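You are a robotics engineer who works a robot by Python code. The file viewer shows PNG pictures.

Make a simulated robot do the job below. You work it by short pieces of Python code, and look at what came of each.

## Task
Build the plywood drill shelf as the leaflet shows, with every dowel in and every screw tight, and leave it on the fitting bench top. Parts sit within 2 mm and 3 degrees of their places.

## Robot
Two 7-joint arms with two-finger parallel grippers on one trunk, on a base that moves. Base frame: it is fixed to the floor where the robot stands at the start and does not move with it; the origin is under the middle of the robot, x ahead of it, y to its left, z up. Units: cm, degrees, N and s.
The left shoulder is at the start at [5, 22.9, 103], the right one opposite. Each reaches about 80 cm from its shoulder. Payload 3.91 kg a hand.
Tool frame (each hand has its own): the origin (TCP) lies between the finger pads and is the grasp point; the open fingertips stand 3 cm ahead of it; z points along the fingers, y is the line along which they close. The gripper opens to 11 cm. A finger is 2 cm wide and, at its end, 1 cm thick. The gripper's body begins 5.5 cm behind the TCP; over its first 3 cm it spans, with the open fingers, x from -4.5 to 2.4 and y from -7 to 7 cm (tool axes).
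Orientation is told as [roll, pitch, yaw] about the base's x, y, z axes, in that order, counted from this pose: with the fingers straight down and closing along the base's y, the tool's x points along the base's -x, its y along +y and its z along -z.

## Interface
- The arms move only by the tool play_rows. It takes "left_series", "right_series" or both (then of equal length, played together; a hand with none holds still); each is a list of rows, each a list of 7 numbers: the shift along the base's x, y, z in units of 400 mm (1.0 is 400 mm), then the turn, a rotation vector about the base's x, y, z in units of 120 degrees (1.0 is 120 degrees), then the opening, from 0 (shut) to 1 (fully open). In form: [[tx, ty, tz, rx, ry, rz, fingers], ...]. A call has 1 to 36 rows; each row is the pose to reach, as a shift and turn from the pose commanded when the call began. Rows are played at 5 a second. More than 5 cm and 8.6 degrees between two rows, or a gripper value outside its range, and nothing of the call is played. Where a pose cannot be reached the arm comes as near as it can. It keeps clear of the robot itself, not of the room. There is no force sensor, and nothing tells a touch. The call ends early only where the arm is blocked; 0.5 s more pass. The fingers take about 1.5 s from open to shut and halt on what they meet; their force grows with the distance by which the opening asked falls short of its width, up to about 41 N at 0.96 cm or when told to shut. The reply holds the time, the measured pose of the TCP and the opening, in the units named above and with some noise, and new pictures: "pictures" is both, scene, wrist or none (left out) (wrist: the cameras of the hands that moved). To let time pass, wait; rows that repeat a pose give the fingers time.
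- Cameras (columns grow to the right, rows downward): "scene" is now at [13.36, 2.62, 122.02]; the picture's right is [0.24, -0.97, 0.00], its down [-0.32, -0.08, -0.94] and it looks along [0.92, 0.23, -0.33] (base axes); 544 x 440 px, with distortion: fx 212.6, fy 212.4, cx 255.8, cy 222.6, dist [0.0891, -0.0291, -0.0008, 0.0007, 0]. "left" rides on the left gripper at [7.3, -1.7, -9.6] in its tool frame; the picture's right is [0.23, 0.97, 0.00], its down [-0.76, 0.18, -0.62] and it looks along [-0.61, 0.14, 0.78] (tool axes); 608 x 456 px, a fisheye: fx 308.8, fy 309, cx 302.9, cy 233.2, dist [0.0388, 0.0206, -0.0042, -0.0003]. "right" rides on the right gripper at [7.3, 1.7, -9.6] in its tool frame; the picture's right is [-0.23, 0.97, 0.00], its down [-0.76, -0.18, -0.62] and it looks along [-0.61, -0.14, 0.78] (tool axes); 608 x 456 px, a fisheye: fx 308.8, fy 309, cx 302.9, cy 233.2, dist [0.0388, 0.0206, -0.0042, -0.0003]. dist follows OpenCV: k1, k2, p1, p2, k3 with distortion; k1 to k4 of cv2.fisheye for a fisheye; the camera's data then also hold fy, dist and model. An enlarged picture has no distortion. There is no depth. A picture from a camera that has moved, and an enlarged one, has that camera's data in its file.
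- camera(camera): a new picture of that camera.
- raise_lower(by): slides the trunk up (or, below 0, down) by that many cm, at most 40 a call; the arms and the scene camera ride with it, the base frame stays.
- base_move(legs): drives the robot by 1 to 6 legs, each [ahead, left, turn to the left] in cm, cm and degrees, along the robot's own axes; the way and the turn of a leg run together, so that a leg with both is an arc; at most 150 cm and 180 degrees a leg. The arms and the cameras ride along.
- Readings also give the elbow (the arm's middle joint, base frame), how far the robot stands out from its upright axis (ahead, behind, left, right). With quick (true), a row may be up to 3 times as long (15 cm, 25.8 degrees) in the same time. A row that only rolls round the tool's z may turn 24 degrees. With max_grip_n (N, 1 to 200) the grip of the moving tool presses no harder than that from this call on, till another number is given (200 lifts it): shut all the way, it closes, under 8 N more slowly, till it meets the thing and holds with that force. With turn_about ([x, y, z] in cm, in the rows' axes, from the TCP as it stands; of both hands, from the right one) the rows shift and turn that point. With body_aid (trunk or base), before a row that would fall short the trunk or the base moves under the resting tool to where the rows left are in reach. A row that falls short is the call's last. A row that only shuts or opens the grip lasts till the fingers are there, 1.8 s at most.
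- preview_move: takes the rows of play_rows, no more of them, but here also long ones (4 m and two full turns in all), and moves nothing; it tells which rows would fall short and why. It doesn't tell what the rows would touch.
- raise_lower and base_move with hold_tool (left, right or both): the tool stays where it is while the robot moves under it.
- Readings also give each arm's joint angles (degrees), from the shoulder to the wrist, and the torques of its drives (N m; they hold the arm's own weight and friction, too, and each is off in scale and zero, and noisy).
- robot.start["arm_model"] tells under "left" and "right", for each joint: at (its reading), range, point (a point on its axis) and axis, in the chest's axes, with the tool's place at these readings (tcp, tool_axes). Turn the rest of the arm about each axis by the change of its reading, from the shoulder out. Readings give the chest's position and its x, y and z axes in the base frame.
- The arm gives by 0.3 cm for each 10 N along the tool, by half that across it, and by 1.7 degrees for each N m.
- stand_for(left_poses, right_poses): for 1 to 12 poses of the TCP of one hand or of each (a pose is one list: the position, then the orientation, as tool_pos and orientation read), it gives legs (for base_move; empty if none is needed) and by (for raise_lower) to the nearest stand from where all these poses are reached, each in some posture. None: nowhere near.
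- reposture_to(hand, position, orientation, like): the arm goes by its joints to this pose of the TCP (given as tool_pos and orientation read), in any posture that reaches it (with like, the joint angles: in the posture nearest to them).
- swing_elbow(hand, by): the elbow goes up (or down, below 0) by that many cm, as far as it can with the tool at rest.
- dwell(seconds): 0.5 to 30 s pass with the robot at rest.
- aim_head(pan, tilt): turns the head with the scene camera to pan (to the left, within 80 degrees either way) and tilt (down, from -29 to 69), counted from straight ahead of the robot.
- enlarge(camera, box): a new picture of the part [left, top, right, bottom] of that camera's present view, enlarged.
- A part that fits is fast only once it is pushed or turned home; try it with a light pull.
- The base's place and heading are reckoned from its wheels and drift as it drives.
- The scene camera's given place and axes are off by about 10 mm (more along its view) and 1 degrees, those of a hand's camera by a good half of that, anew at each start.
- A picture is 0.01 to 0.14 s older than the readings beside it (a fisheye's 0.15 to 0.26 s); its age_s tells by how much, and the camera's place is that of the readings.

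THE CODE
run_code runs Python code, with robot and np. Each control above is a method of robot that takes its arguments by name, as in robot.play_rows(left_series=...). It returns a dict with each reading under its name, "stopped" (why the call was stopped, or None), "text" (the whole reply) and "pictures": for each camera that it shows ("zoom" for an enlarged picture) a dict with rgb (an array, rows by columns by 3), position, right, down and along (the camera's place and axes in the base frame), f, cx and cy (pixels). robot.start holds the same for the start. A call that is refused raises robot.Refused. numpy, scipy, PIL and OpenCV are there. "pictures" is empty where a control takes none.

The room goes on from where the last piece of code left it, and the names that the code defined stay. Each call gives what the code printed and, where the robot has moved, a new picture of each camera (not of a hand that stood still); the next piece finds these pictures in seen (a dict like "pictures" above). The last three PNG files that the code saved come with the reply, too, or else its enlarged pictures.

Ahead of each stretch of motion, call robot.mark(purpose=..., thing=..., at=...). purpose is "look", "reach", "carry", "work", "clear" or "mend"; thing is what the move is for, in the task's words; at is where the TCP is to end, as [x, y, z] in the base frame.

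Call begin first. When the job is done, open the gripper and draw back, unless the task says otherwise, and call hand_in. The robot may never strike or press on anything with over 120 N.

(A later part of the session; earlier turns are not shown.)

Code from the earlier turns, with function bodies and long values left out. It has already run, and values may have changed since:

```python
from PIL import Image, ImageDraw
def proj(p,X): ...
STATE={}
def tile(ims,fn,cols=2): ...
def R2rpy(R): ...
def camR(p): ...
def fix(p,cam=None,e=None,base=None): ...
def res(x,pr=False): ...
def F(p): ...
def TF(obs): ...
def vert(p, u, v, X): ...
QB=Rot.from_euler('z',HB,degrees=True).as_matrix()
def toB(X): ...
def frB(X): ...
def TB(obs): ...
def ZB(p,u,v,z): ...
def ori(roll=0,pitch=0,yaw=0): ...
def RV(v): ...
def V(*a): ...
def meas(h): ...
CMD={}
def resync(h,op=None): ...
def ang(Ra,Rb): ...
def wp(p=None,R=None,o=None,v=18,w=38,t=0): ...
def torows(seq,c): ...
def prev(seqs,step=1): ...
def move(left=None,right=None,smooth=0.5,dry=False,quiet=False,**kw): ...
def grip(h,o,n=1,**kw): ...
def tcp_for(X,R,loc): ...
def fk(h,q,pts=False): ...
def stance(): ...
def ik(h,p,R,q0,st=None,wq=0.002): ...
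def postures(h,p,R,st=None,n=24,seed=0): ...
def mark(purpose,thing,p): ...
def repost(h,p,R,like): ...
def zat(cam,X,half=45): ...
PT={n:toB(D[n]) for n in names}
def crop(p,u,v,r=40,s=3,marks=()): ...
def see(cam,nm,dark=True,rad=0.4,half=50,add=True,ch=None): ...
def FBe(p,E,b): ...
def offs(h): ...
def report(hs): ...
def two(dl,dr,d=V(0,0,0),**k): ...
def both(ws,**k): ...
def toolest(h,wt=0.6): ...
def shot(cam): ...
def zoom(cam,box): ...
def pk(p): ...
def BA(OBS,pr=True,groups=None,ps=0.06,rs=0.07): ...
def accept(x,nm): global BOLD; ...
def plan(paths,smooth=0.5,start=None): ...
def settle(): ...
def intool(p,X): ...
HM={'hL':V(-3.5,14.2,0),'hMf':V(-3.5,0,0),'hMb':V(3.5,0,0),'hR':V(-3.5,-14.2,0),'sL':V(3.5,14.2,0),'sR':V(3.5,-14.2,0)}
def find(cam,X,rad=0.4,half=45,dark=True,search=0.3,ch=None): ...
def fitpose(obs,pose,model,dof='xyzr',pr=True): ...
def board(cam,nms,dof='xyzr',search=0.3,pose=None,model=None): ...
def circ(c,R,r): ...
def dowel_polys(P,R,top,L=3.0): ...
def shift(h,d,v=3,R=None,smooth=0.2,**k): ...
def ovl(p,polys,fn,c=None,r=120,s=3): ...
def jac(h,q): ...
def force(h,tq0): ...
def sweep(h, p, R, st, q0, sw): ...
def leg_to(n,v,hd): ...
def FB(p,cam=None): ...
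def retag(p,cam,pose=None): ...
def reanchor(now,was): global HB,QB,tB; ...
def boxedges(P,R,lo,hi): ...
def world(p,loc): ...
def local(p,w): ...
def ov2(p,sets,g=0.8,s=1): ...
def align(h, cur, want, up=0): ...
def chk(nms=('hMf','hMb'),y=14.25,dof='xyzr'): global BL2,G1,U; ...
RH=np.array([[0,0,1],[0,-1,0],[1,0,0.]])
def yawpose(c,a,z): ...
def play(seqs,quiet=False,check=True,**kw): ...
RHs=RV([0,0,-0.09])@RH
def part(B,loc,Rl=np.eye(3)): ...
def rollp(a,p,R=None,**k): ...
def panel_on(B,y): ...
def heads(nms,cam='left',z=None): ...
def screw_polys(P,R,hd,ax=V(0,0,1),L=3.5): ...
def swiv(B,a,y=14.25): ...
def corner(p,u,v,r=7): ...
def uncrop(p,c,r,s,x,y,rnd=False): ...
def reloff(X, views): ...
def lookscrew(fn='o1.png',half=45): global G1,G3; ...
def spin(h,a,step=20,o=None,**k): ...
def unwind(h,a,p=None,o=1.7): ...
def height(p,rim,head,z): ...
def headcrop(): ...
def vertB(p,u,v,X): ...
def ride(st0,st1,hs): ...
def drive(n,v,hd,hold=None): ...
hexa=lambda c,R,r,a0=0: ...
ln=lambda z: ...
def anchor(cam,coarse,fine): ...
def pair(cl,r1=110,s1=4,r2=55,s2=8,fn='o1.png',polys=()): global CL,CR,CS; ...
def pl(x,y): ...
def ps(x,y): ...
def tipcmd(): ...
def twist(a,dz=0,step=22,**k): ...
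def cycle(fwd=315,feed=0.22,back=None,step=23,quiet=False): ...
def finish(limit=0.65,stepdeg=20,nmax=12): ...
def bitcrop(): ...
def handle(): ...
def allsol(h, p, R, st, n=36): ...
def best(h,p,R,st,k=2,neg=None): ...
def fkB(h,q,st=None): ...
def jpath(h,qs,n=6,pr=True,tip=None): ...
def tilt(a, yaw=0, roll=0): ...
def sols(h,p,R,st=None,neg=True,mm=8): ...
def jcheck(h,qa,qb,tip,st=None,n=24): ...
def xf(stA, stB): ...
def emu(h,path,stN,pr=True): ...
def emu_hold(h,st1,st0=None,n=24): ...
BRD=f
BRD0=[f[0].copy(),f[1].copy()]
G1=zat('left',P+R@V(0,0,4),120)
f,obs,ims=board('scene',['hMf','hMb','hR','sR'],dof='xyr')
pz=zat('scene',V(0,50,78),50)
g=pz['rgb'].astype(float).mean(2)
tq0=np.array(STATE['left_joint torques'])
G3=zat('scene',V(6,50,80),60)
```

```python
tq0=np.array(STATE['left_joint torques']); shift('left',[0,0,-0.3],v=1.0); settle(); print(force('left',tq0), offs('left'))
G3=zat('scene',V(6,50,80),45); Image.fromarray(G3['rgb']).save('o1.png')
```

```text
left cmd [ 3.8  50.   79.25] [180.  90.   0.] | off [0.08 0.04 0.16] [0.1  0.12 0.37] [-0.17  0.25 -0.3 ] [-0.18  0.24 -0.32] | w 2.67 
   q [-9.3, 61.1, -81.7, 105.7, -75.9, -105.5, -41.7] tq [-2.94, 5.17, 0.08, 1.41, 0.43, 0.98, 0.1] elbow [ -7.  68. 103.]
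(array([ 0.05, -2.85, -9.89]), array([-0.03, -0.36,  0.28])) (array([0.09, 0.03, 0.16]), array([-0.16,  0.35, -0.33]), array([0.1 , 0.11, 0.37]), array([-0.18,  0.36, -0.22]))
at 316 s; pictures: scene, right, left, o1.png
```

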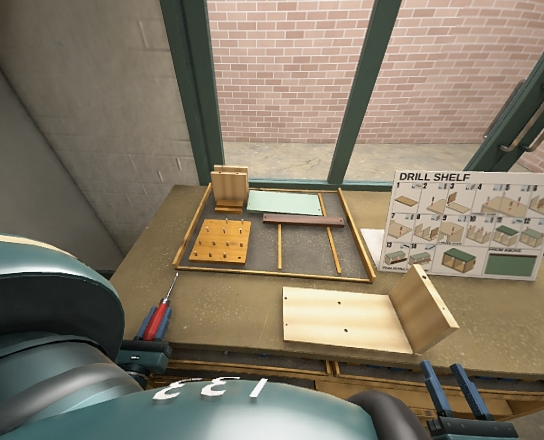

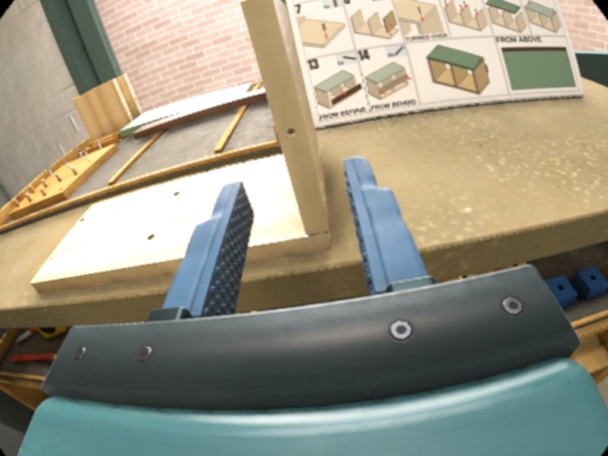

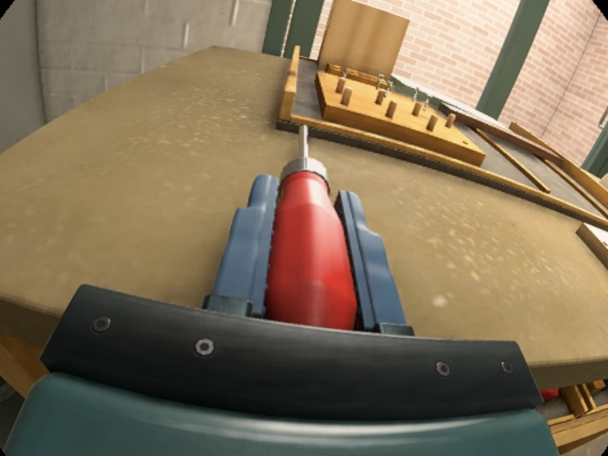

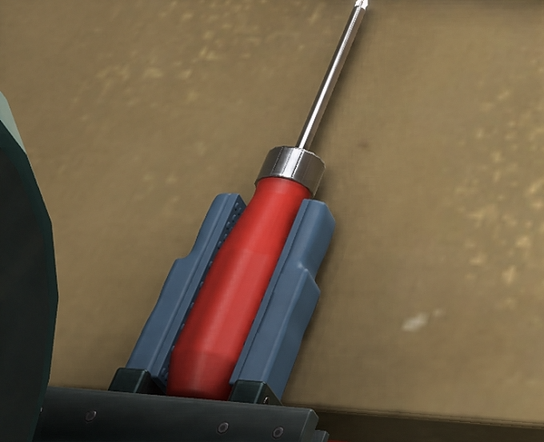

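```python
mark('clear','red screwdriver',V(3.8,50,84))
c=CMD['left']; play({'left':[[V(3.8,50,79.4),RH,2.0],[V(3.8,50,79.5),RH,3.0],[V(3.8,50,79.55),RH,3.7],[V(3.8,50,79.55),RH,4.6],[V(3.8,50,79.55),RH,5.5],[V(3.8,50,79.55),RH,5.5]]})
settle()
G3=zat('scene',V(7,50,80),50); Image.fromarray(G3['rgb']).save('o1.png')
```

```text
left cmd [ 3.8  50.   79.55] [180.  90.   0.] | off [-0.03  0.13  0.09] [-0.03  0.06  0.18] [-0.12 -0.14 -0.28] [-0.03 -0.09 -0.32] | w 5.5 
   q [-11.2, 60.9, -79.6, 105.7, -77.1, -105.1, -42.1] tq [-1.2, 7.22, 0.79, 2.65, -0.59, -0.92, 0.03] elbow [ -8.  68. 103.]
at 318 s; pictures: scene, right, left, o1.png
```

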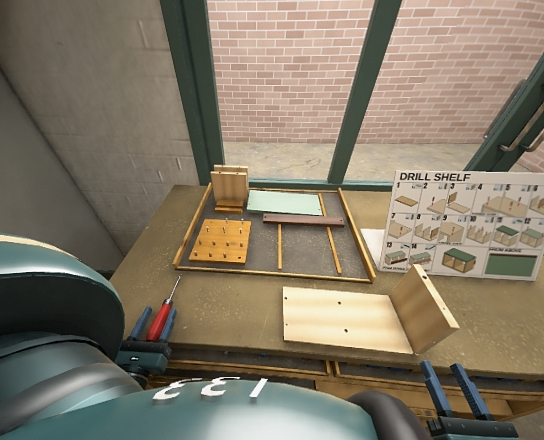

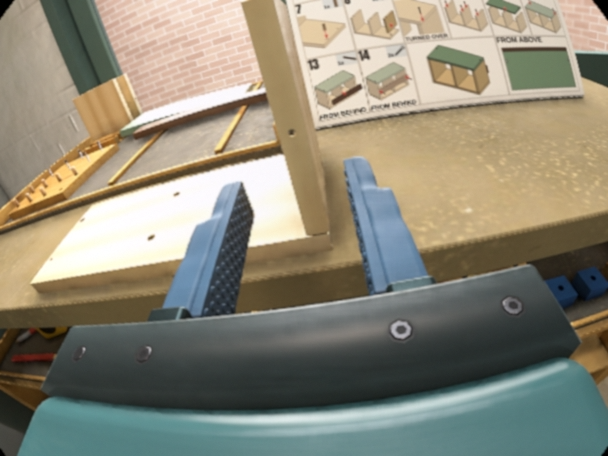

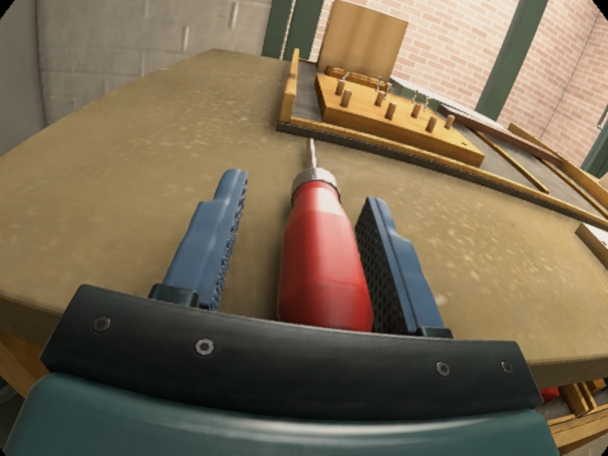

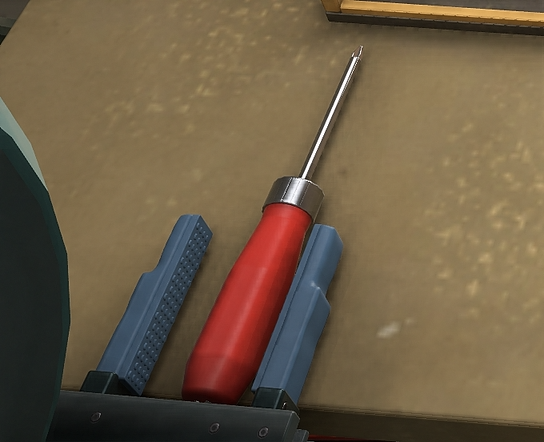

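```python
RY=ori(0,0,180)
d=PT['d1']
path=[wp(V(3.4,49.7,80.2),v=5),wp(V(3.6,49.7,86.5),v=14),wp(V(15,46,92),tilt(58),o=2.4,v=22,w=45),wp(V(d[0],d[1],88),RY,v=22,w=45),wp(V(d[0],d[1],84.6),v=7)]
move(left=path,dry=True)
mark('reach','dowel',V(d[0],d[1],83.9))
move(left=path); settle()
p=zat('left',d,45); P,R=p['tool']
ovl(p,[circ(d,np.eye(3),0.27),circ(d-V(0,0,0.2),np.eye(3),0.4),circ(d-V(0,0,2),np.eye(3),0.4)],'o1.png',d,100,3)
G3=zat('scene',V(7,50,80),50); Image.fromarray(G3['rgb']).save('o2.png')
```

```text
19 rows: every row is in reach
left cmd [24.28 36.73 84.6 ] [  0.   0. 180.] | off [-0.15  0.02  0.02] [-0.01  0.02  0.14] [-0.2  -0.18 -0.12] [-0.3  -0.2  -0.12] | w 2.43 
   q [37.5, 55.5, -47.0, 96.3, 62.9, -89.1, -125.0] tq [11.28, 5.86, 4.49, 2.45, 0.01, -0.07, 0.11] elbow [  6.  60. 105.]
at 323 s; pictures: scene, left, o1.png, o2.png
```

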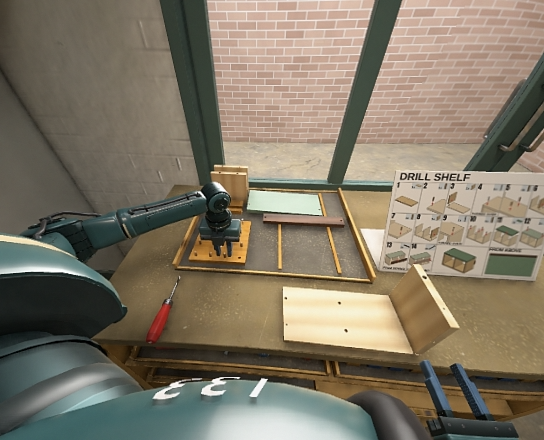

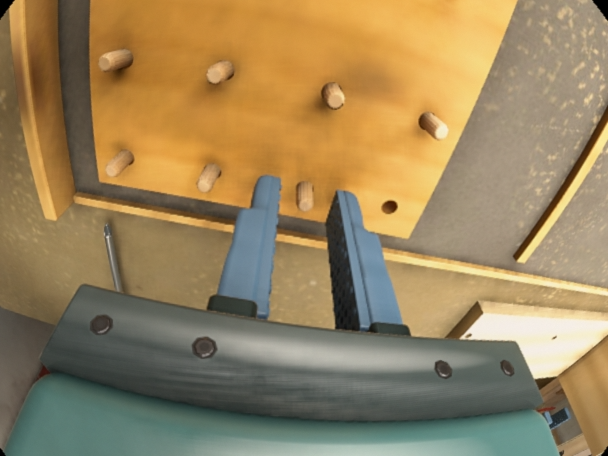

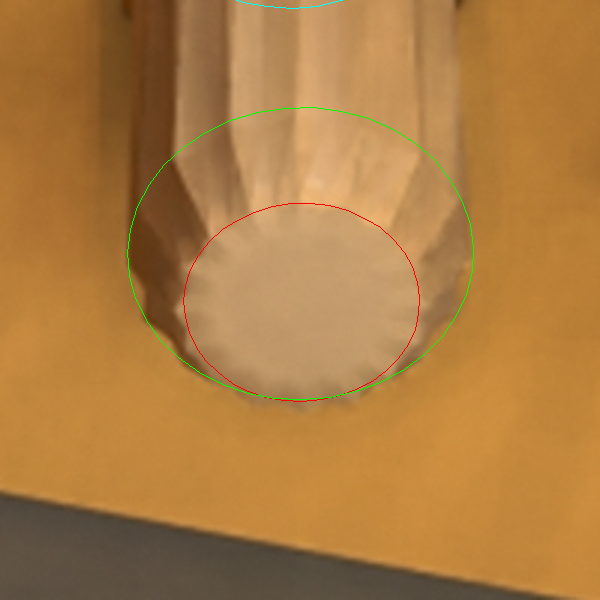

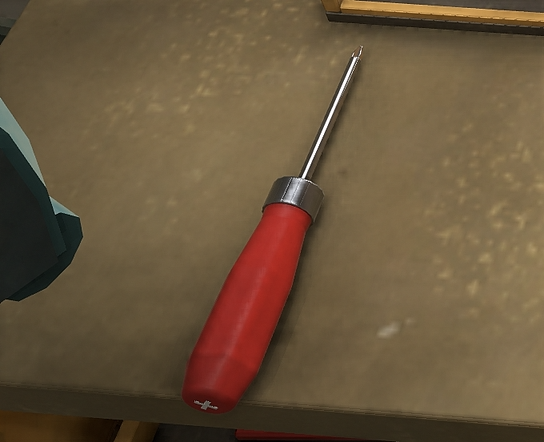

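```python
def dtop(p,X):
    # centre of a dowel's top face, by matching its outline; returns pixel
    q=FB(p); u,v=proj(q,X)[0]; return u,v
def grab_dowel(dz=-0.7,dxy=(0,0)):
    shift('left',[dxy[0],dxy[1],dz],v=3,quiet=True); grip('left',0,max_grip_n=200,quiet=True); settle(); print('w',STATE['left_width'])
grab_dowel()
p=zat('left',d,45); DT=intool(p,d); print(DT)
im1=ovl(p,dowel_polys(*p['tool'],DT),None,d-V(0,0,0.6),150,2)
hole=BRD[0]+BRD[1]@HM['hMf']; hov=hole+V(0,0,2.2)-RY@(DT+V(0,0,3)); print(hole,hov)
mark('carry','dowel',hov-V(0,0,3.2))
move(left=[wp(CMD['left'][0]+V(0,0,1.6),v=6),wp(CMD['left'][0]+V(-1,-2,5),v=16),wp(hov+V(1,3,2),v=28),wp(hov,v=10)]); settle()
def lookhole(hole,rad=0.42):
    global G1
    p,a,b,im=find('left',hole,rad,search=0.2); X=ZB(p,a,b,hole[2]); G1=p
    P,R=p['tool']; bot=P+R@(DT+V(0,0,3)); print('hole',X,'dowel end',bot,'d',X-bot)
    return X,bot,ovl(p,dowel_polys(P,R,DT)+[circ(X,np.eye(3),0.4)],None,bot,200,1).resize((600,600))
X,bot,im2=lookhole(hole); tile([im1,im2],'o1.png')
```

```text
w 0.61
[0.05 0.03 1.83]
[11.89  3.31 79.41] [11.84  3.34 86.44]
Traceback (most recent call last):
  File "code128", line 11, in <module>
    move(left=[wp(CMD['left'][0]+V(0,0,1.6),v=6),wp(CMD['left'][0]+V(-1,-2,5),v=16),wp(hov+V(1,3,2),v=28),wp(hov,v=10)]); settle()
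    ~~~~^^^^^^^^^^^^^^^^^^^^^^^^^^^^^^^^^^^^^^^^^^^^^^^^^^^^^^^^^^^^^^^^^^^^^^^^^^^^^^^^^^^^^^^^^^^^^^^^^^^^^^^^^^^^^^^^
  File "code22", line 70, in move
    return prev(s) if dry else play(s,quiet=quiet,**kw)
                               ~~~~^^^^^^^^^^^^^^^^^^^^
  File "code62", line 13, in play
    r=upd(robot.play_rows(**rows,**kw))
          ~~~~~~~~~~~~~~~^^^^^^^^^^^^^
Refused: row 6 steps farther than a row can; nothing moved
at 326 s; pictures: scene, left, 1301_zoom.png
```

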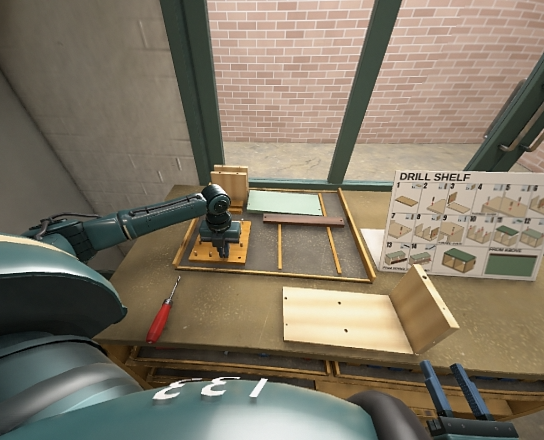

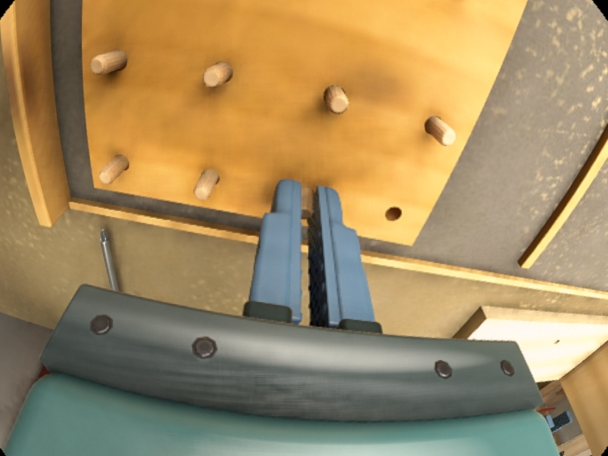

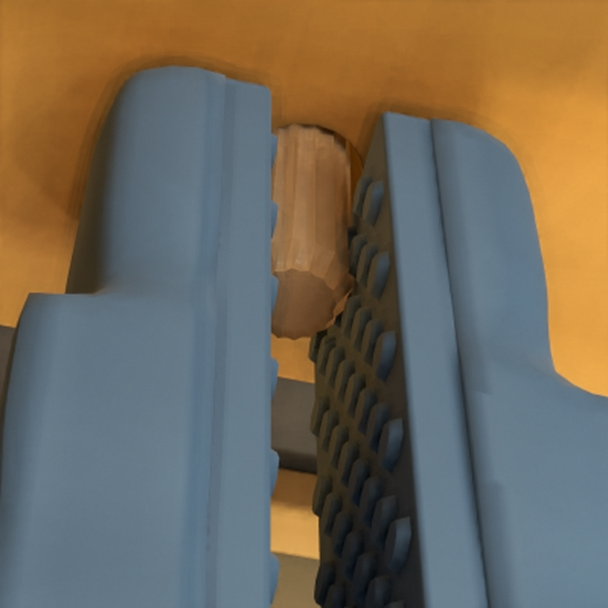

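```python
def wp(p=None,R=None,o=None,v=18,w=38,t=0): return dict(p=p,R=R,o=o,v=min(v,24),w=min(w,42),t=t)
DT[1]=0.0; hov=hole+V(0,0,2.2)-RY@(DT+V(0,0,3))
move(left=[wp(CMD['left'][0]+V(0,0,1.6),v=6),wp(CMD['left'][0]+V(-1,-2,5),v=16),wp(hov+V(1,3,2),v=24),wp(hov,v=10)]); settle()
def lookhole(hole,rad=0.42):
    global G1
    p,a,b,im=find('left',hole,rad,search=0.2); X=ZB(p,a,b,hole[2]); G1=p
    P,R=p['tool']; bot=P+R@(DT+V(0,0,3)); print('hole',X,'dowel end',bot,'d',X-bot)
    return X,bot,ovl(p,dowel_polys(P,R,DT)+[circ(X,np.eye(3),0.4)],None,bot,200,1).resize((600,600))
X,bot,im2=lookhole(hole); tile([im1,im2],'o1.png')
```

```text
left cmd [11.84  3.31 86.44] [  0.   0. 180.] | off [ 0.09 -0.04  0.15] [ 0.13 -0.03  0.15] [-0.1  -0.18 -0.13] [-0.2  -0.2  -0.02] | w 0.61 
   q [54.4, 4.1, -63.3, 75.7, 49.0, -99.8, -95.9] tq [14.7, -3.08, 3.54, 3.08, -0.03, 0.02, 0.01] elbow [  8.  33. 101.]
hole [12.    3.28 79.41] dowel end [11.96  3.28 81.7 ] d [ 0.04 -0.01 -2.29]
at 329 s; pictures: scene, right, left, o1.png
```

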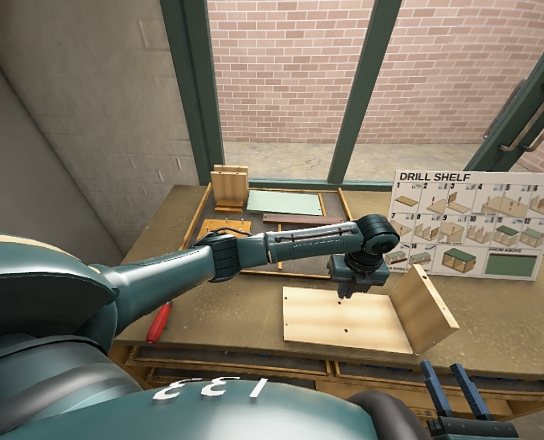

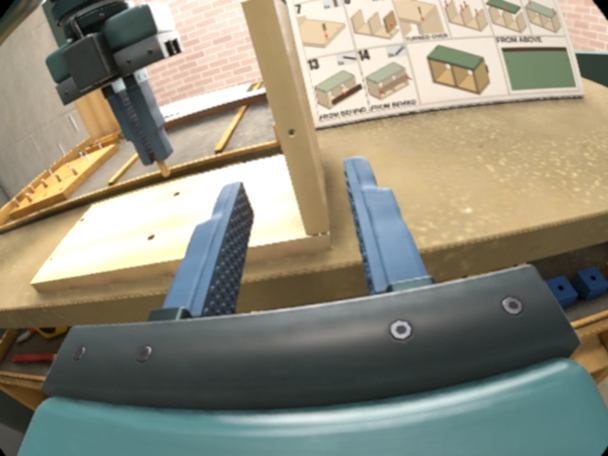

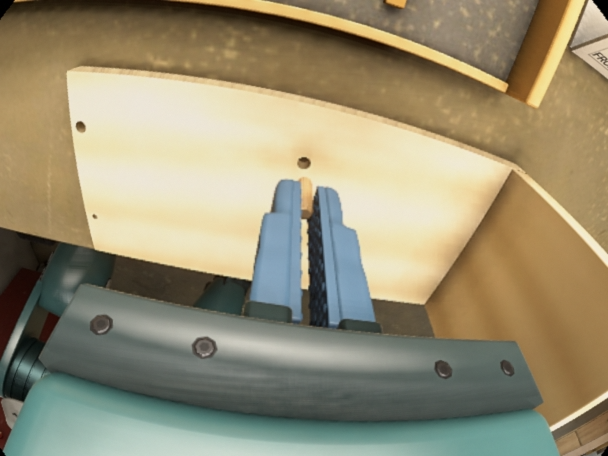

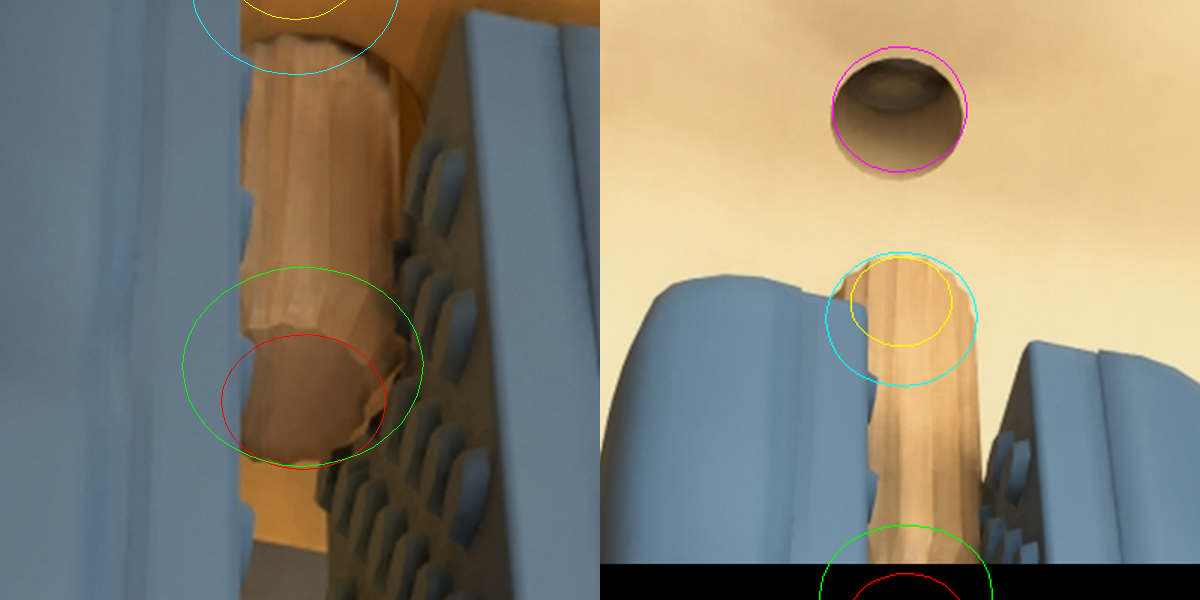

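```python
def insert_dowel(gap,depth=1.0,dxy=(0,0),over=1.05):
    tq0=np.array(STATE['left_joint torques']); z0=toolest('left')[0][2]; c=CMD['left'][0]
    mark('work','dowel',c-V(0,0,gap+depth))
    move(left=[wp(c+V(dxy[0],dxy[1],-gap+0.4),v=5),wp(c+V(dxy[0],dxy[1],-gap-0.45),v=1.6)],smooth=0.2,quiet=True)
    F=force('left',tq0)[0]; sunk=z0-toolest('left')[0][2]-gap; print('F',F,'sunk',sunk)
    if sunk<0.25: print('NOT IN'); return False
    shift('left',[0,0,-(depth-0.45+over)],v=2.2,quiet=True); settle()
    F=force('left',tq0)[0]; a,b,a2,b2=offs('left'); print('F',F,'sunk',z0-(CMD['left'][0][2]+(a[2]+a2[2])/2)-gap,'w',STATE['left_width']); return True
insert_dowel(2.29)
def proud(X,z):
    p=zat('right',X+V(0,0,1),25); return ovl(p,[circ(V(X[0],X[1],z),np.eye(3),0.4),circ(V(X[0],X[1],z+1.8),np.eye(3),0.4),circ(V(X[0],X[1],z+2),np.eye(3),0.27)],None,X+V(0,0,1),150,2)
p=zat('left',X+V(0,0,1),45); tile([ovl(p,dowel_polys(*p['tool'],DT)+[circ(X,np.eye(3),0.4)],None,X+V(0,0,1),150,2),proud(X,79.41)],'o1.png')
```

```text
F [-0.56 -1.11 -4.53] sunk 0.23942298073776325
NOT IN
at 331 s; pictures: scene, right, left, o1.png
```

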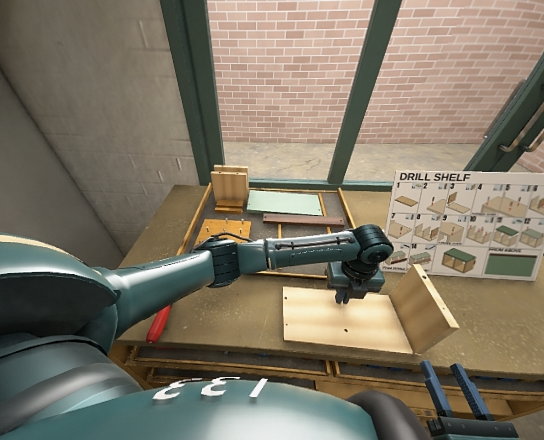

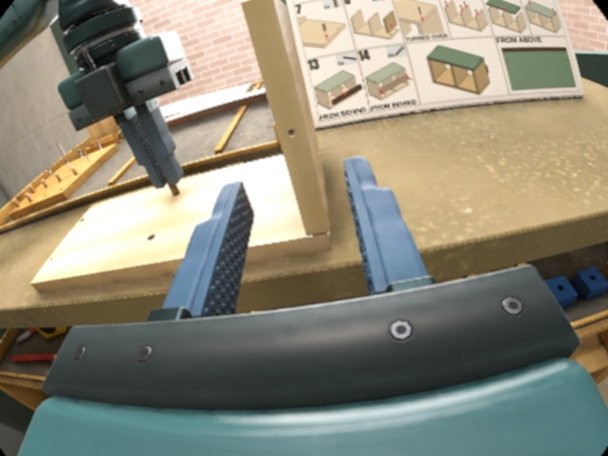

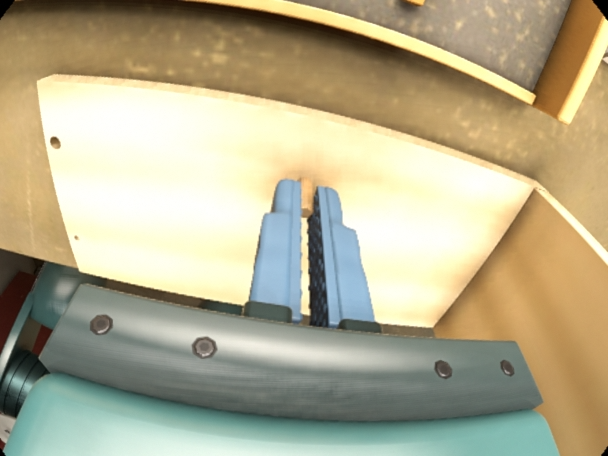

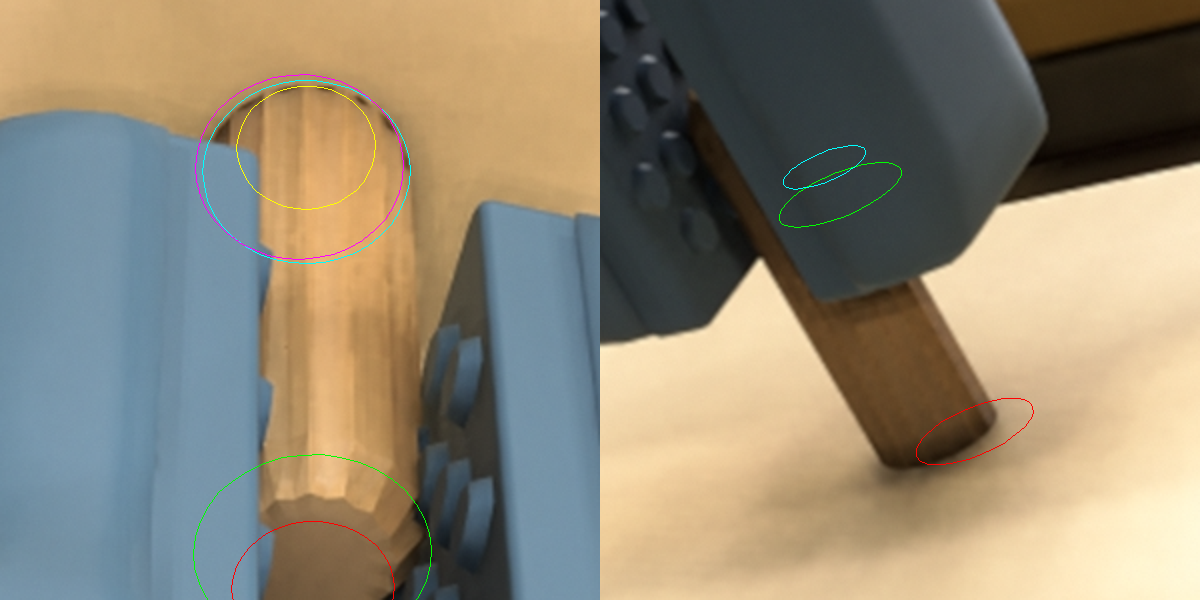

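```python
tq1=np.array(STATE['left_joint torques']); z1=toolest('left')[0][2]
shift('left',[0,0,-1.65],v=2.2,quiet=True); settle()
a,b,a2,b2=offs('left'); print('F more',force('left',tq1)[0],'z',CMD['left'][0][2]+(a[2]+a2[2])/2,'from',z1,'off',a,a2,STATE['left_width'])
p=zat('left',X+V(0,0,1),45); tile([ovl(p,dowel_polys(*p['tool'],DT)+[circ(X,np.eye(3),0.4)],None,X+V(0,0,1),150,2),proud(X,79.41)],'o1.png')
```

```text
F more [ -1.79   2.04 -14.97] z 83.11875395036562 from 84.00354046998149 off [ 0.06 -0.04  1.06] [-0.04  0.03  1.07] 0.61
at 333 s; pictures: scene, right, left, o1.png
```

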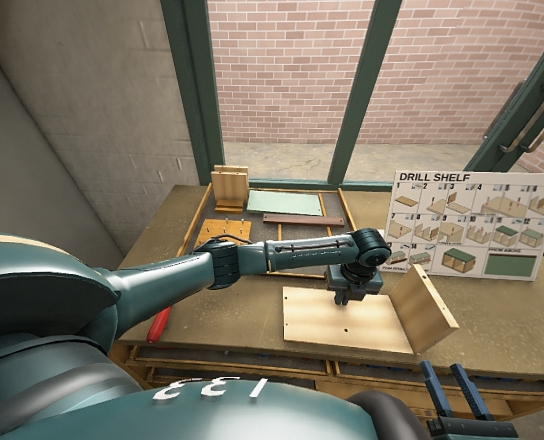

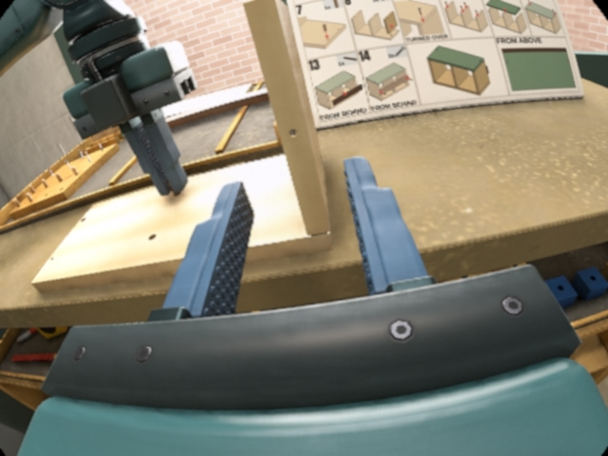

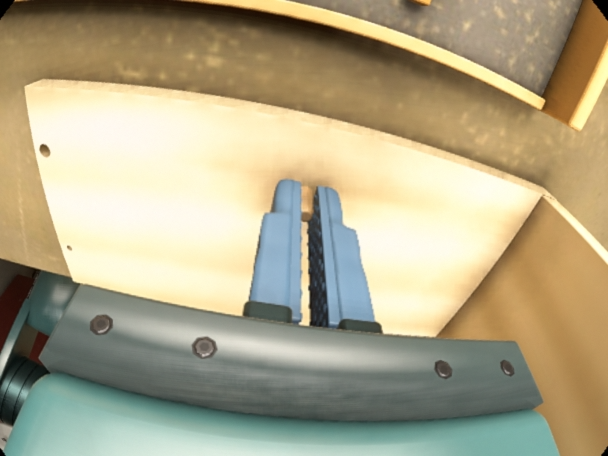

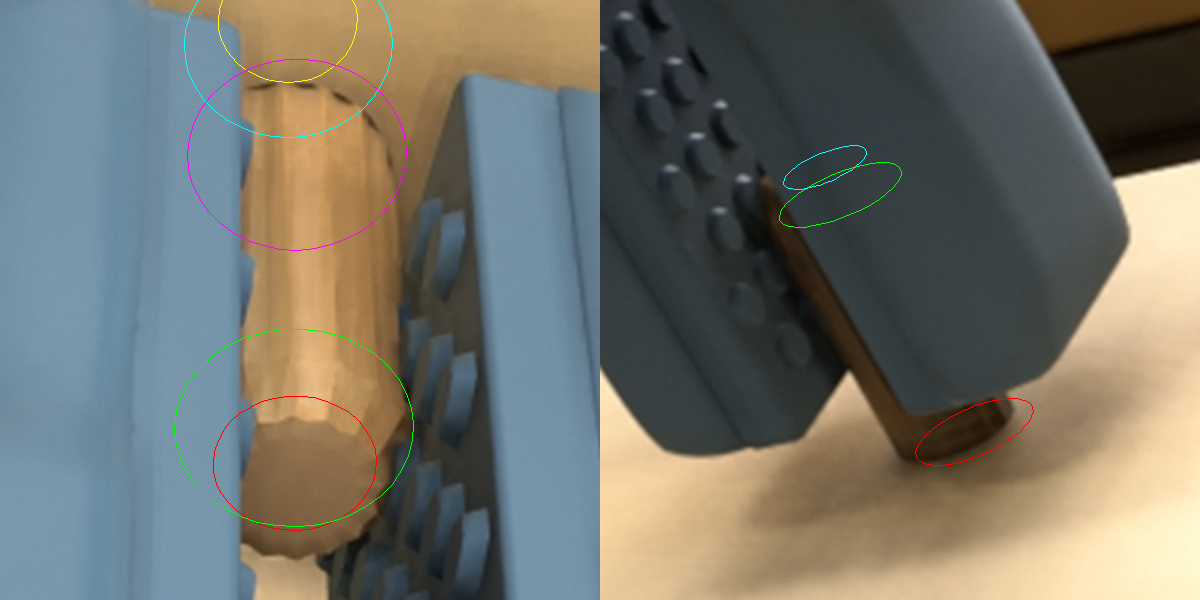

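```python
def release_dowel():
    mark('clear','dowel',CMD['left'][0]+V(0,0,5))
    c=CMD['left']; up=toolest('left')[0][2]-c[0][2]-0.1
    play({'left':[[c[0]+V(0,0,up/2),c[1],0],[c[0]+V(0,0,up),c[1],0],[c[0]+V(0,0,up),c[1],1.3],[c[0]+V(0,0,up),c[1],2.4]]},quiet=True,check=False)
def goto_dowel(nm,R=RY,z=84.6,via=None):
    global d
    d=PT[nm]; c=CMD['left'][0]; mark('reach','dowel',V(d[0],d[1],83.9))
    move(left=[wp(c+V(0,0,2.6),v=12)]+(via or [])+[wp(V(d[0]-0.5,d[1]-1.5,88.3),R,o=2.4,v=24),wp(V(d[0],d[1],z),v=8)]); settle()
    p=zat('left',d,45)
    return ovl(p,[circ(d,np.eye(3),0.27),circ(d-V(0,0,0.2),np.eye(3),0.4),circ(d-V(0,0,2),np.eye(3),0.4)],None,d,150,2)
release_dowel()
im=goto_dowel('d4',via=[wp(CMD['left'][0]+V(1,3,5.2))])
tile([im,proud(X,79.41)],'o1.png')
```

```text
left cmd [29.24 32.05 84.6 ] [  0.   0. 180.] | off [0.02 0.15 0.07] [ 0.09 -0.04  0.18] [-0.32 -0.05  0.06] [-0.3  -0.1  -0.02] | w 2.4 
   q [47.7, 44.4, -51.3, 80.2, 60.8, -90.4, -129.3] tq [13.77, 4.23, 4.34, 2.25, -0.03, 0.13, 0.03] elbow [  9.  55. 104.]
at 338 s; pictures: scene, right, left, o1.png
```

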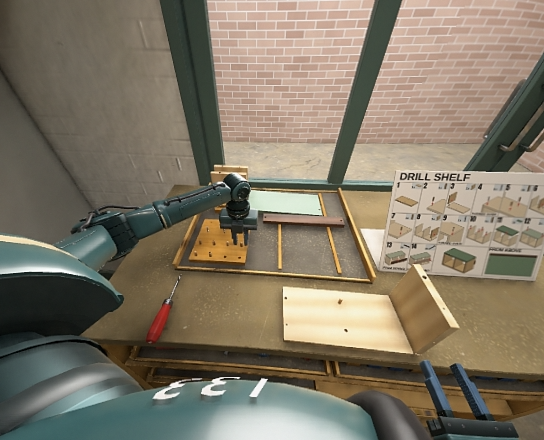

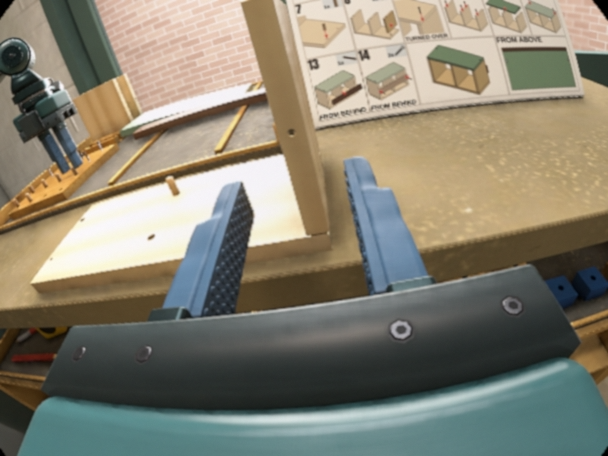

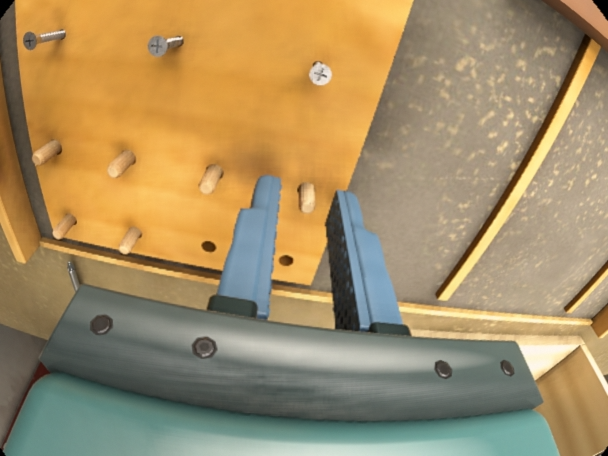

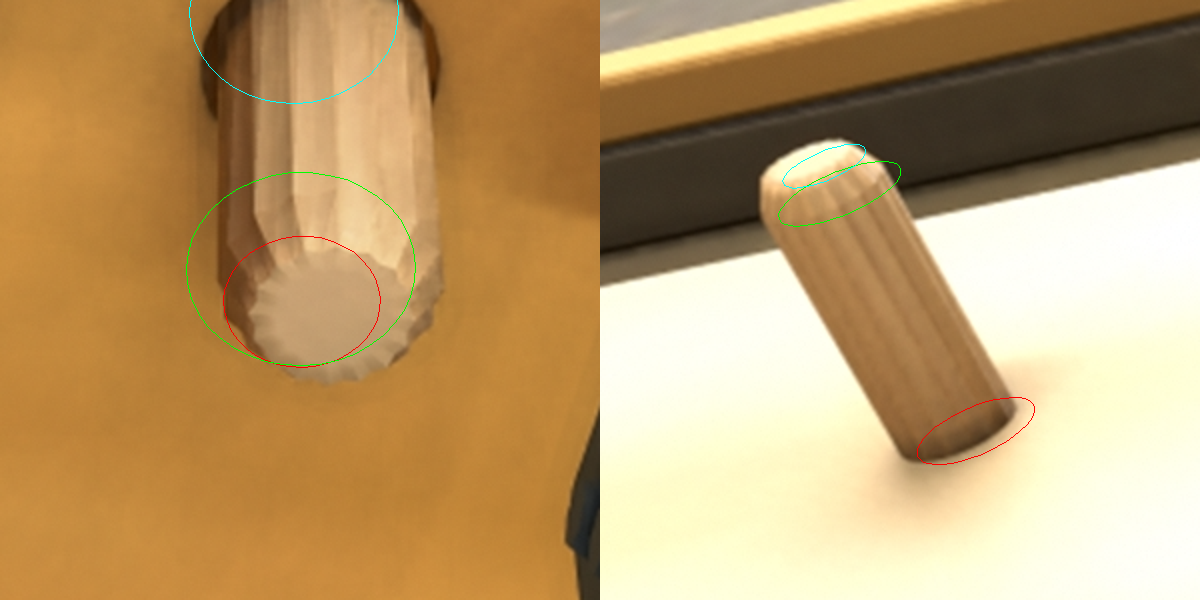

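```python
def take_dowel(xy,dz=-0.7):
    # xy: where the top's centre showed in the 600 px crop
    global DT
    p=zat('left',d,45); u,v=proj(FB(p),d)[0]; D_=ZB(p,u+(xy[0]-300)/2,v+(xy[1]-300)/2,d[2]); t=intool(p,D_); print('in tool',t)
    e=p['tool'][1]@V(t[0],t[1],0); grab_dowel(dz,(e[0],e[1]) if np.linalg.norm(e)>0.04 else (0,0))
    p=zat('left',d,45); DT=intool(p,D_); print('DT',DT); DT[1]=0
    return ovl(p,dowel_polys(*p['tool'],DT),None,d-V(0,0,0.6),150,2)
def carry_dowel(hole,R=RY,via=None,gap=2.2):
    hov=hole+V(0,0,gap)-R@(DT+V(0,0,3)); mark('carry','dowel',hov-V(0,0,gap+1)); c=CMD['left'][0]
    move(left=[wp(c+V(0,0,1.6),v=6),wp(c+V(-0.5,-1,5),v=16)]+(via or [])+[wp(hov+V(1,3,2),R,v=24),wp(hov,v=10)]); settle()
    return lookhole(hole)
im1=take_dowel((331,314))
BRD[0]=BRD[0]+V(0.03,-0.08,0)
X,bot,im2=carry_dowel(BRD[0]+BRD[1]@HM['hMb']); tile([im1,im2],'o1.png')
```

```text
in tool [-0.07  0.14  2.53]
w 0.62
DT [0.   0.06 1.82]
left cmd [ 4.92  3.27 86.43] [  0.   0. 180.] | off [-0.04  0.14  0.22] [-0.02 -0.02  0.09] [-0.3  -0.15  0.13] [-0.2  -0.1   0.18] | w 0.62 
   q [54.3, 4.8, -71.6, 86.7, 52.9, -99.9, -82.2] tq [13.08, -2.83, 4.02, 2.77, -0.11, 0.13, 0.02] elbow [  7.  33. 101.]
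hole [ 4.93  3.28 79.41] dowel end [ 4.92  3.31 81.71] d [ 0.01 -0.02 -2.3 ]
at 344 s; pictures: scene, left, o1.png
```

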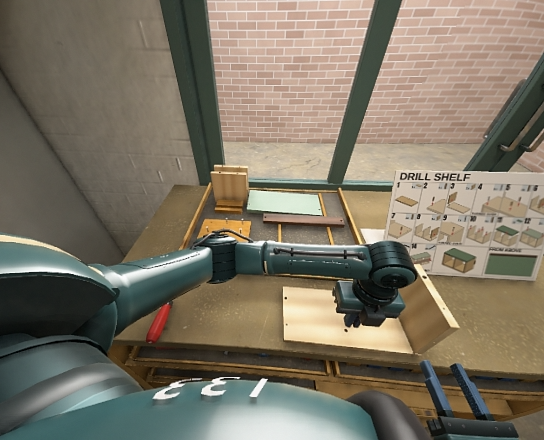

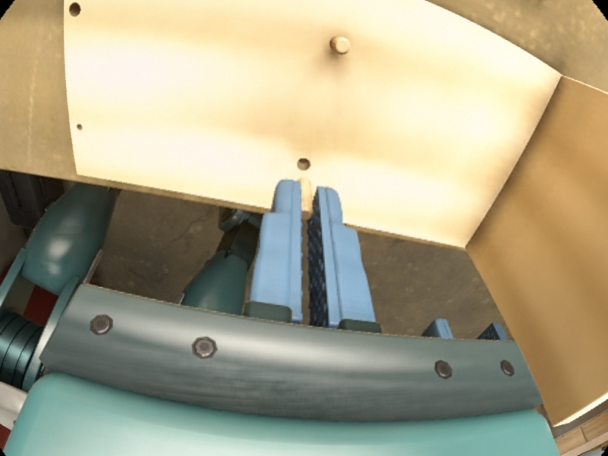

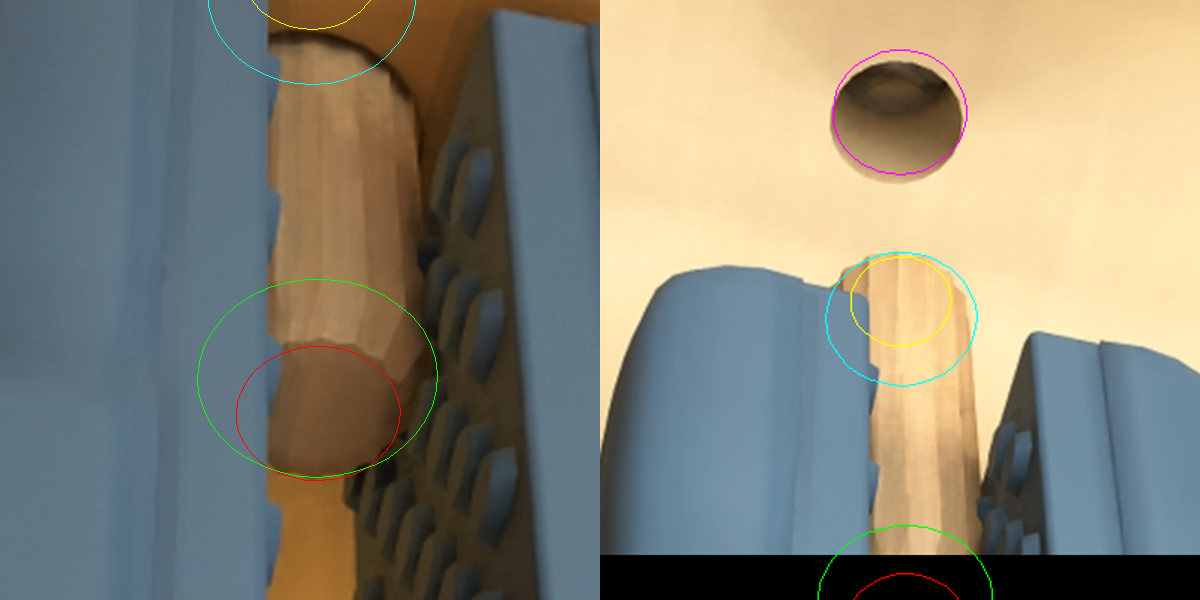

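```python
def insert_dowel(gap,depth=1.0,dxy=(0,0),over=1.15):
    tq0=np.array(STATE['left_joint torques']); z0=toolest('left')[0][2]; c=CMD['left'][0]
    mark('work','dowel',c-V(0,0,gap+depth))
    move(left=[wp(c+V(dxy[0],dxy[1],-gap+0.4),v=5),wp(c+V(dxy[0],dxy[1],-gap-0.5),v=1.6)],smooth=0.2,quiet=True)
    F=force('left',tq0)[0]; sunk=z0-toolest('left')[0][2]-gap; print('F',F,'sunk',sunk)
    if sunk<0.15 or F[2]<-8.5: print('NOT IN'); return False
    shift('left',[0,0,-(depth-0.5+over)],v=2.2,quiet=True); settle()
    F=force('left',tq0)[0]; a,b,a2,b2=offs('left'); print('F',F,'sunk',z0-(CMD['left'][0][2]+(a[2]+a2[2])/2)-gap,'w',STATE['left_width'],'off',a,a2); return True
insert_dowel(2.3,dxy=(-0.04,-0.02))
p=zat('left',X+V(0,0,1),45); tile([ovl(p,dowel_polys(*p['tool'],DT)+[circ(X,np.eye(3),0.4)],None,X+V(0,0,1),150,2),proud(X,79.41)],'o1.png')
```

```text
F [-2.01 -2.97 -4.86] sunk 0.3287678277009549
F [ -2.13  -4.25 -16.21] sunk 1.2991956852266329 w 0.62 off [0.03 0.1  0.93] [-0.04  0.06  0.97]
at 347 s; pictures: scene, right, left, o1.png
```

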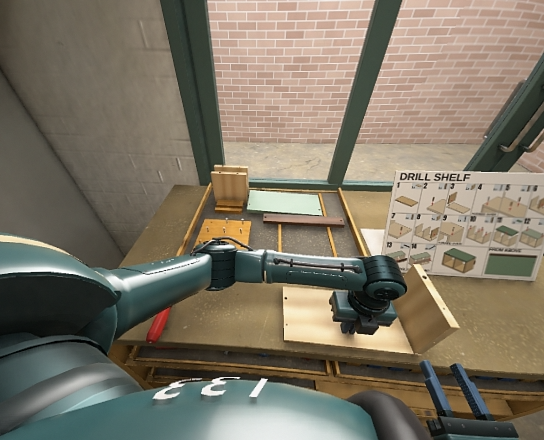

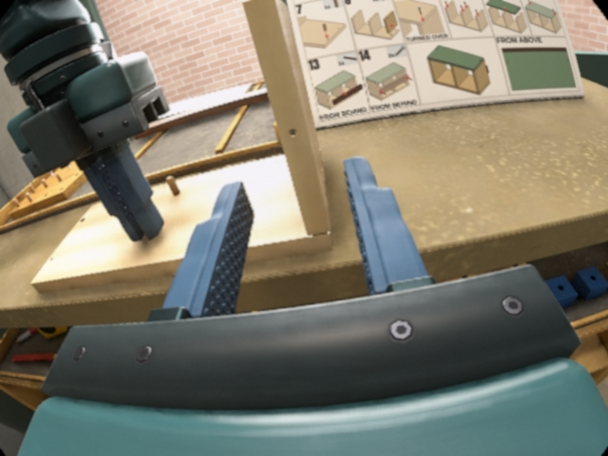

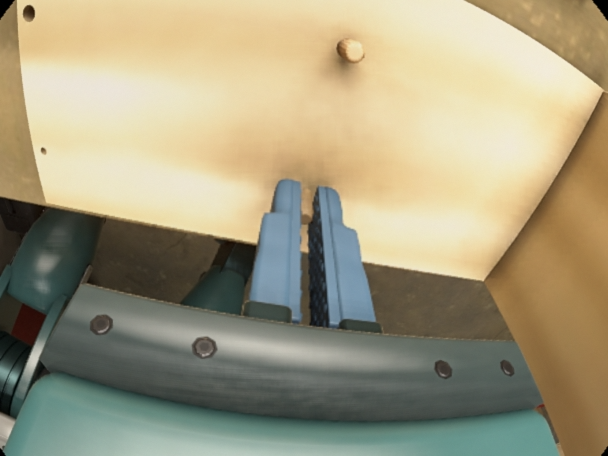

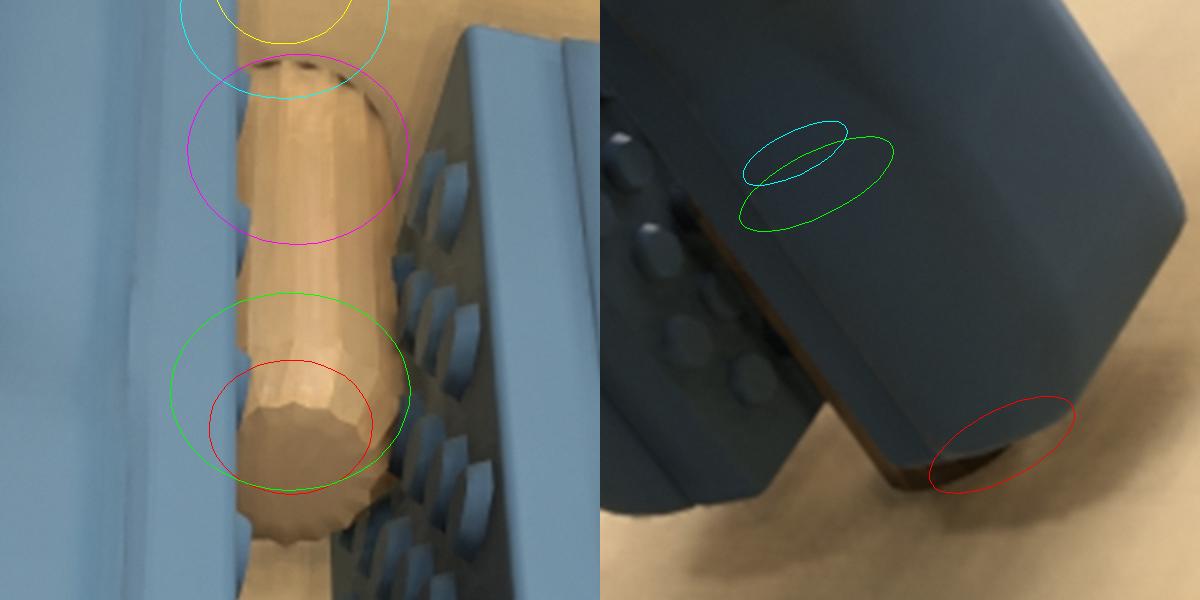

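```python
print({k:v for k,v in robot.start.items() if k not in('pictures','arm_model','text')})
def sfor(h,poses):
    r=robot.stand_for(**{h+'_poses':[[float(x) for x in list(frB(p))+list(R2rpy(QB@R))] for p,R in poses]})
    st=stance().copy()
    for l in (r.get('legs') or []):
        th=l[2]; k=np.sinc(np.radians(th)/2/np.pi); st[:3]+=RV([0,0,st[3]+th/2])@V(l[0],l[1],0)*k; st[3]+=th
    print(r['text'][:200],'->',st,r.get('by'))
for n_ in(55.9,61.4):
    for h in('left','right'):
        sfor(h,[(V(n_,40,90),ori(0,0,-90)),(V(n_,40,93),ori(0,0,-90))])
print(STATE['stands out'])
```

```text
{'stopped': None, 'time': 0.0, 'left_tool_pos': [42.51, 36.81, 102.53], 'left_orientation': [-0.1, 0.0, 0.0], 'left_width': 11.0, 'left_joint angles': [-24.4, 126.0, 34.1, 95.2, 122.7, -91.3, 23.6], 'left_joint torques': [10.21, 6.94, 4.62, -1.53, -0.03, -0.06, 0.06], 'left_elbow': [14.31, 47.3, 119.74], 'right_tool_pos': [35.1, -0.2, 106.82], 'right_orientation': [0.0, 0.0, 0.0], 'right_width': 11.04, 'right_joint angles': [111.2, 13.1, -71.2, 95.1, -65.8, 110.2, -90.2], 'right_joint torques': [13.76, 2.95, 6.57, -1.37, 0.1, -0.06, 0.1], 'right_elbow': [33.16, -27.83, 114.88], 'trunk travel left (down, up)': [-25.0, 25.3], 'robot x, y, heading': [0.15, -0.03, -0.0], 'stands out': [47.0, 29.5, 54.5, 34.2], 'chest position': [-0.04, 0.13, 103.02], 'chest axes': [[1.0, 0.0, 0.0], [0.0, 1.0, 0.0], [0.0, 0.0, 1.0]], 'head pan, tilt': [14.1, 19.3]}
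legs: None
by: None -> [-30.52  24.84 118.95 -25.04] None
legs: None
by: None -> [-30.52  24.84 118.95 -25.04] None
legs: None
by: None -> [-30.52  24.84 118.95 -25.04] None
legs: None
by: None -> [-30.52  24.84 118.95 -25.04] None
[49.5, 29.5, 29.6, 56.2]
at 347 s; pictures: scene
```

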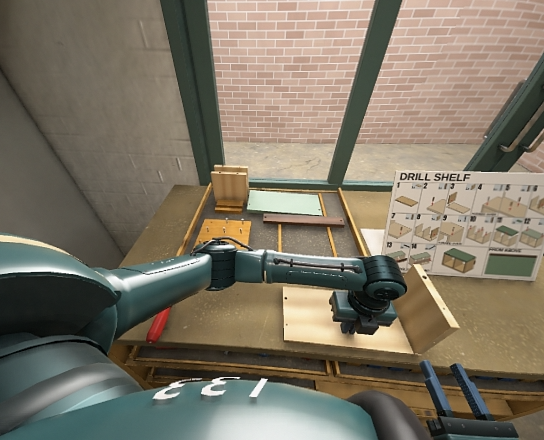

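```python
for n_ in(40,44,47,50,52,54):
    print(n_,end=' '); sfor('left',[(V(n_,40,90),ori(0,0,-90))])
for a in(10,20,30,45,60):
    for n_ in (55.9,61.4):
        print(a,n_,end=' '); sfor('left',[(V(n_,40,92),RV([0,-a,0])@ori(0,0,-90))])
```

```text
40 legs: [[-7.5, 7.5, 0.0], [0.0, 0.0, -30.0]]
by: -10.0 -> [-34.14  34.81 118.95 -55.04] -10.0
44 legs: [[-7.5, 7.5, 0.0], [0.0, 0.0, -30.0]]
by: -10.0 -> [-34.14  34.81 118.95 -55.04] -10.0
47 legs: None
by: None -> [-30.52  24.84 118.95 -25.04] None
50 legs: None
by: None -> [-30.52  24.84 118.95 -25.04] None
52 legs: None
by: None -> [-30.52  24.84 118.95 -25.04] None
54 legs: None
by: None -> [-30.52  24.84 118.95 -25.04] None
10 55.9 legs: None
by: None -> [-30.52  24.84 118.95 -25.04] None
10 61.4 legs: None
by: None -> [-30.52  24.84 118.95 -25.04] None
20 55.9 legs: None
by: None -> [-30.52  24.84 118.95 -25.04] None
20 61.4 legs: None
by: None -> [-30.52  24.84 118.95 -25.04] None
30 55.9 legs: [[-7.5, 7.5, 0.0], [0.0, 0.0, -60.0]]
by: -10.0 -> [-34.14  34.81 118.95 -85.04] -10.0
30 61.4 legs: None
by: None -> [-30.52  24.84 118.95 -25.04] None
45 55.9 legs: [[-7.5, 7.5, 0.0], [0.0, 0.0, -30.0]]
by: -10.0 -> [-34.14  34.81 118.95 -55.04] -10.0
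45 61.4 legs: None
by: None -> [-30.52  24.84 118.95 -25.04] None
60 55.9 legs: [[-7.5, 7.5, 0.0], [0.0, 0.0, -30.0]]
by: -10.0 -> [-34.14  34.81 118.95 -55.04] -10.0
60 61.4 legs: [[-7.5, 7.5, 0.0], [0.0, 0.0, -30.0]]
by: -10.0 -> [-34.14  34.81 118.95 -55.04] -10.0
at 347 s; pictures: scene
```

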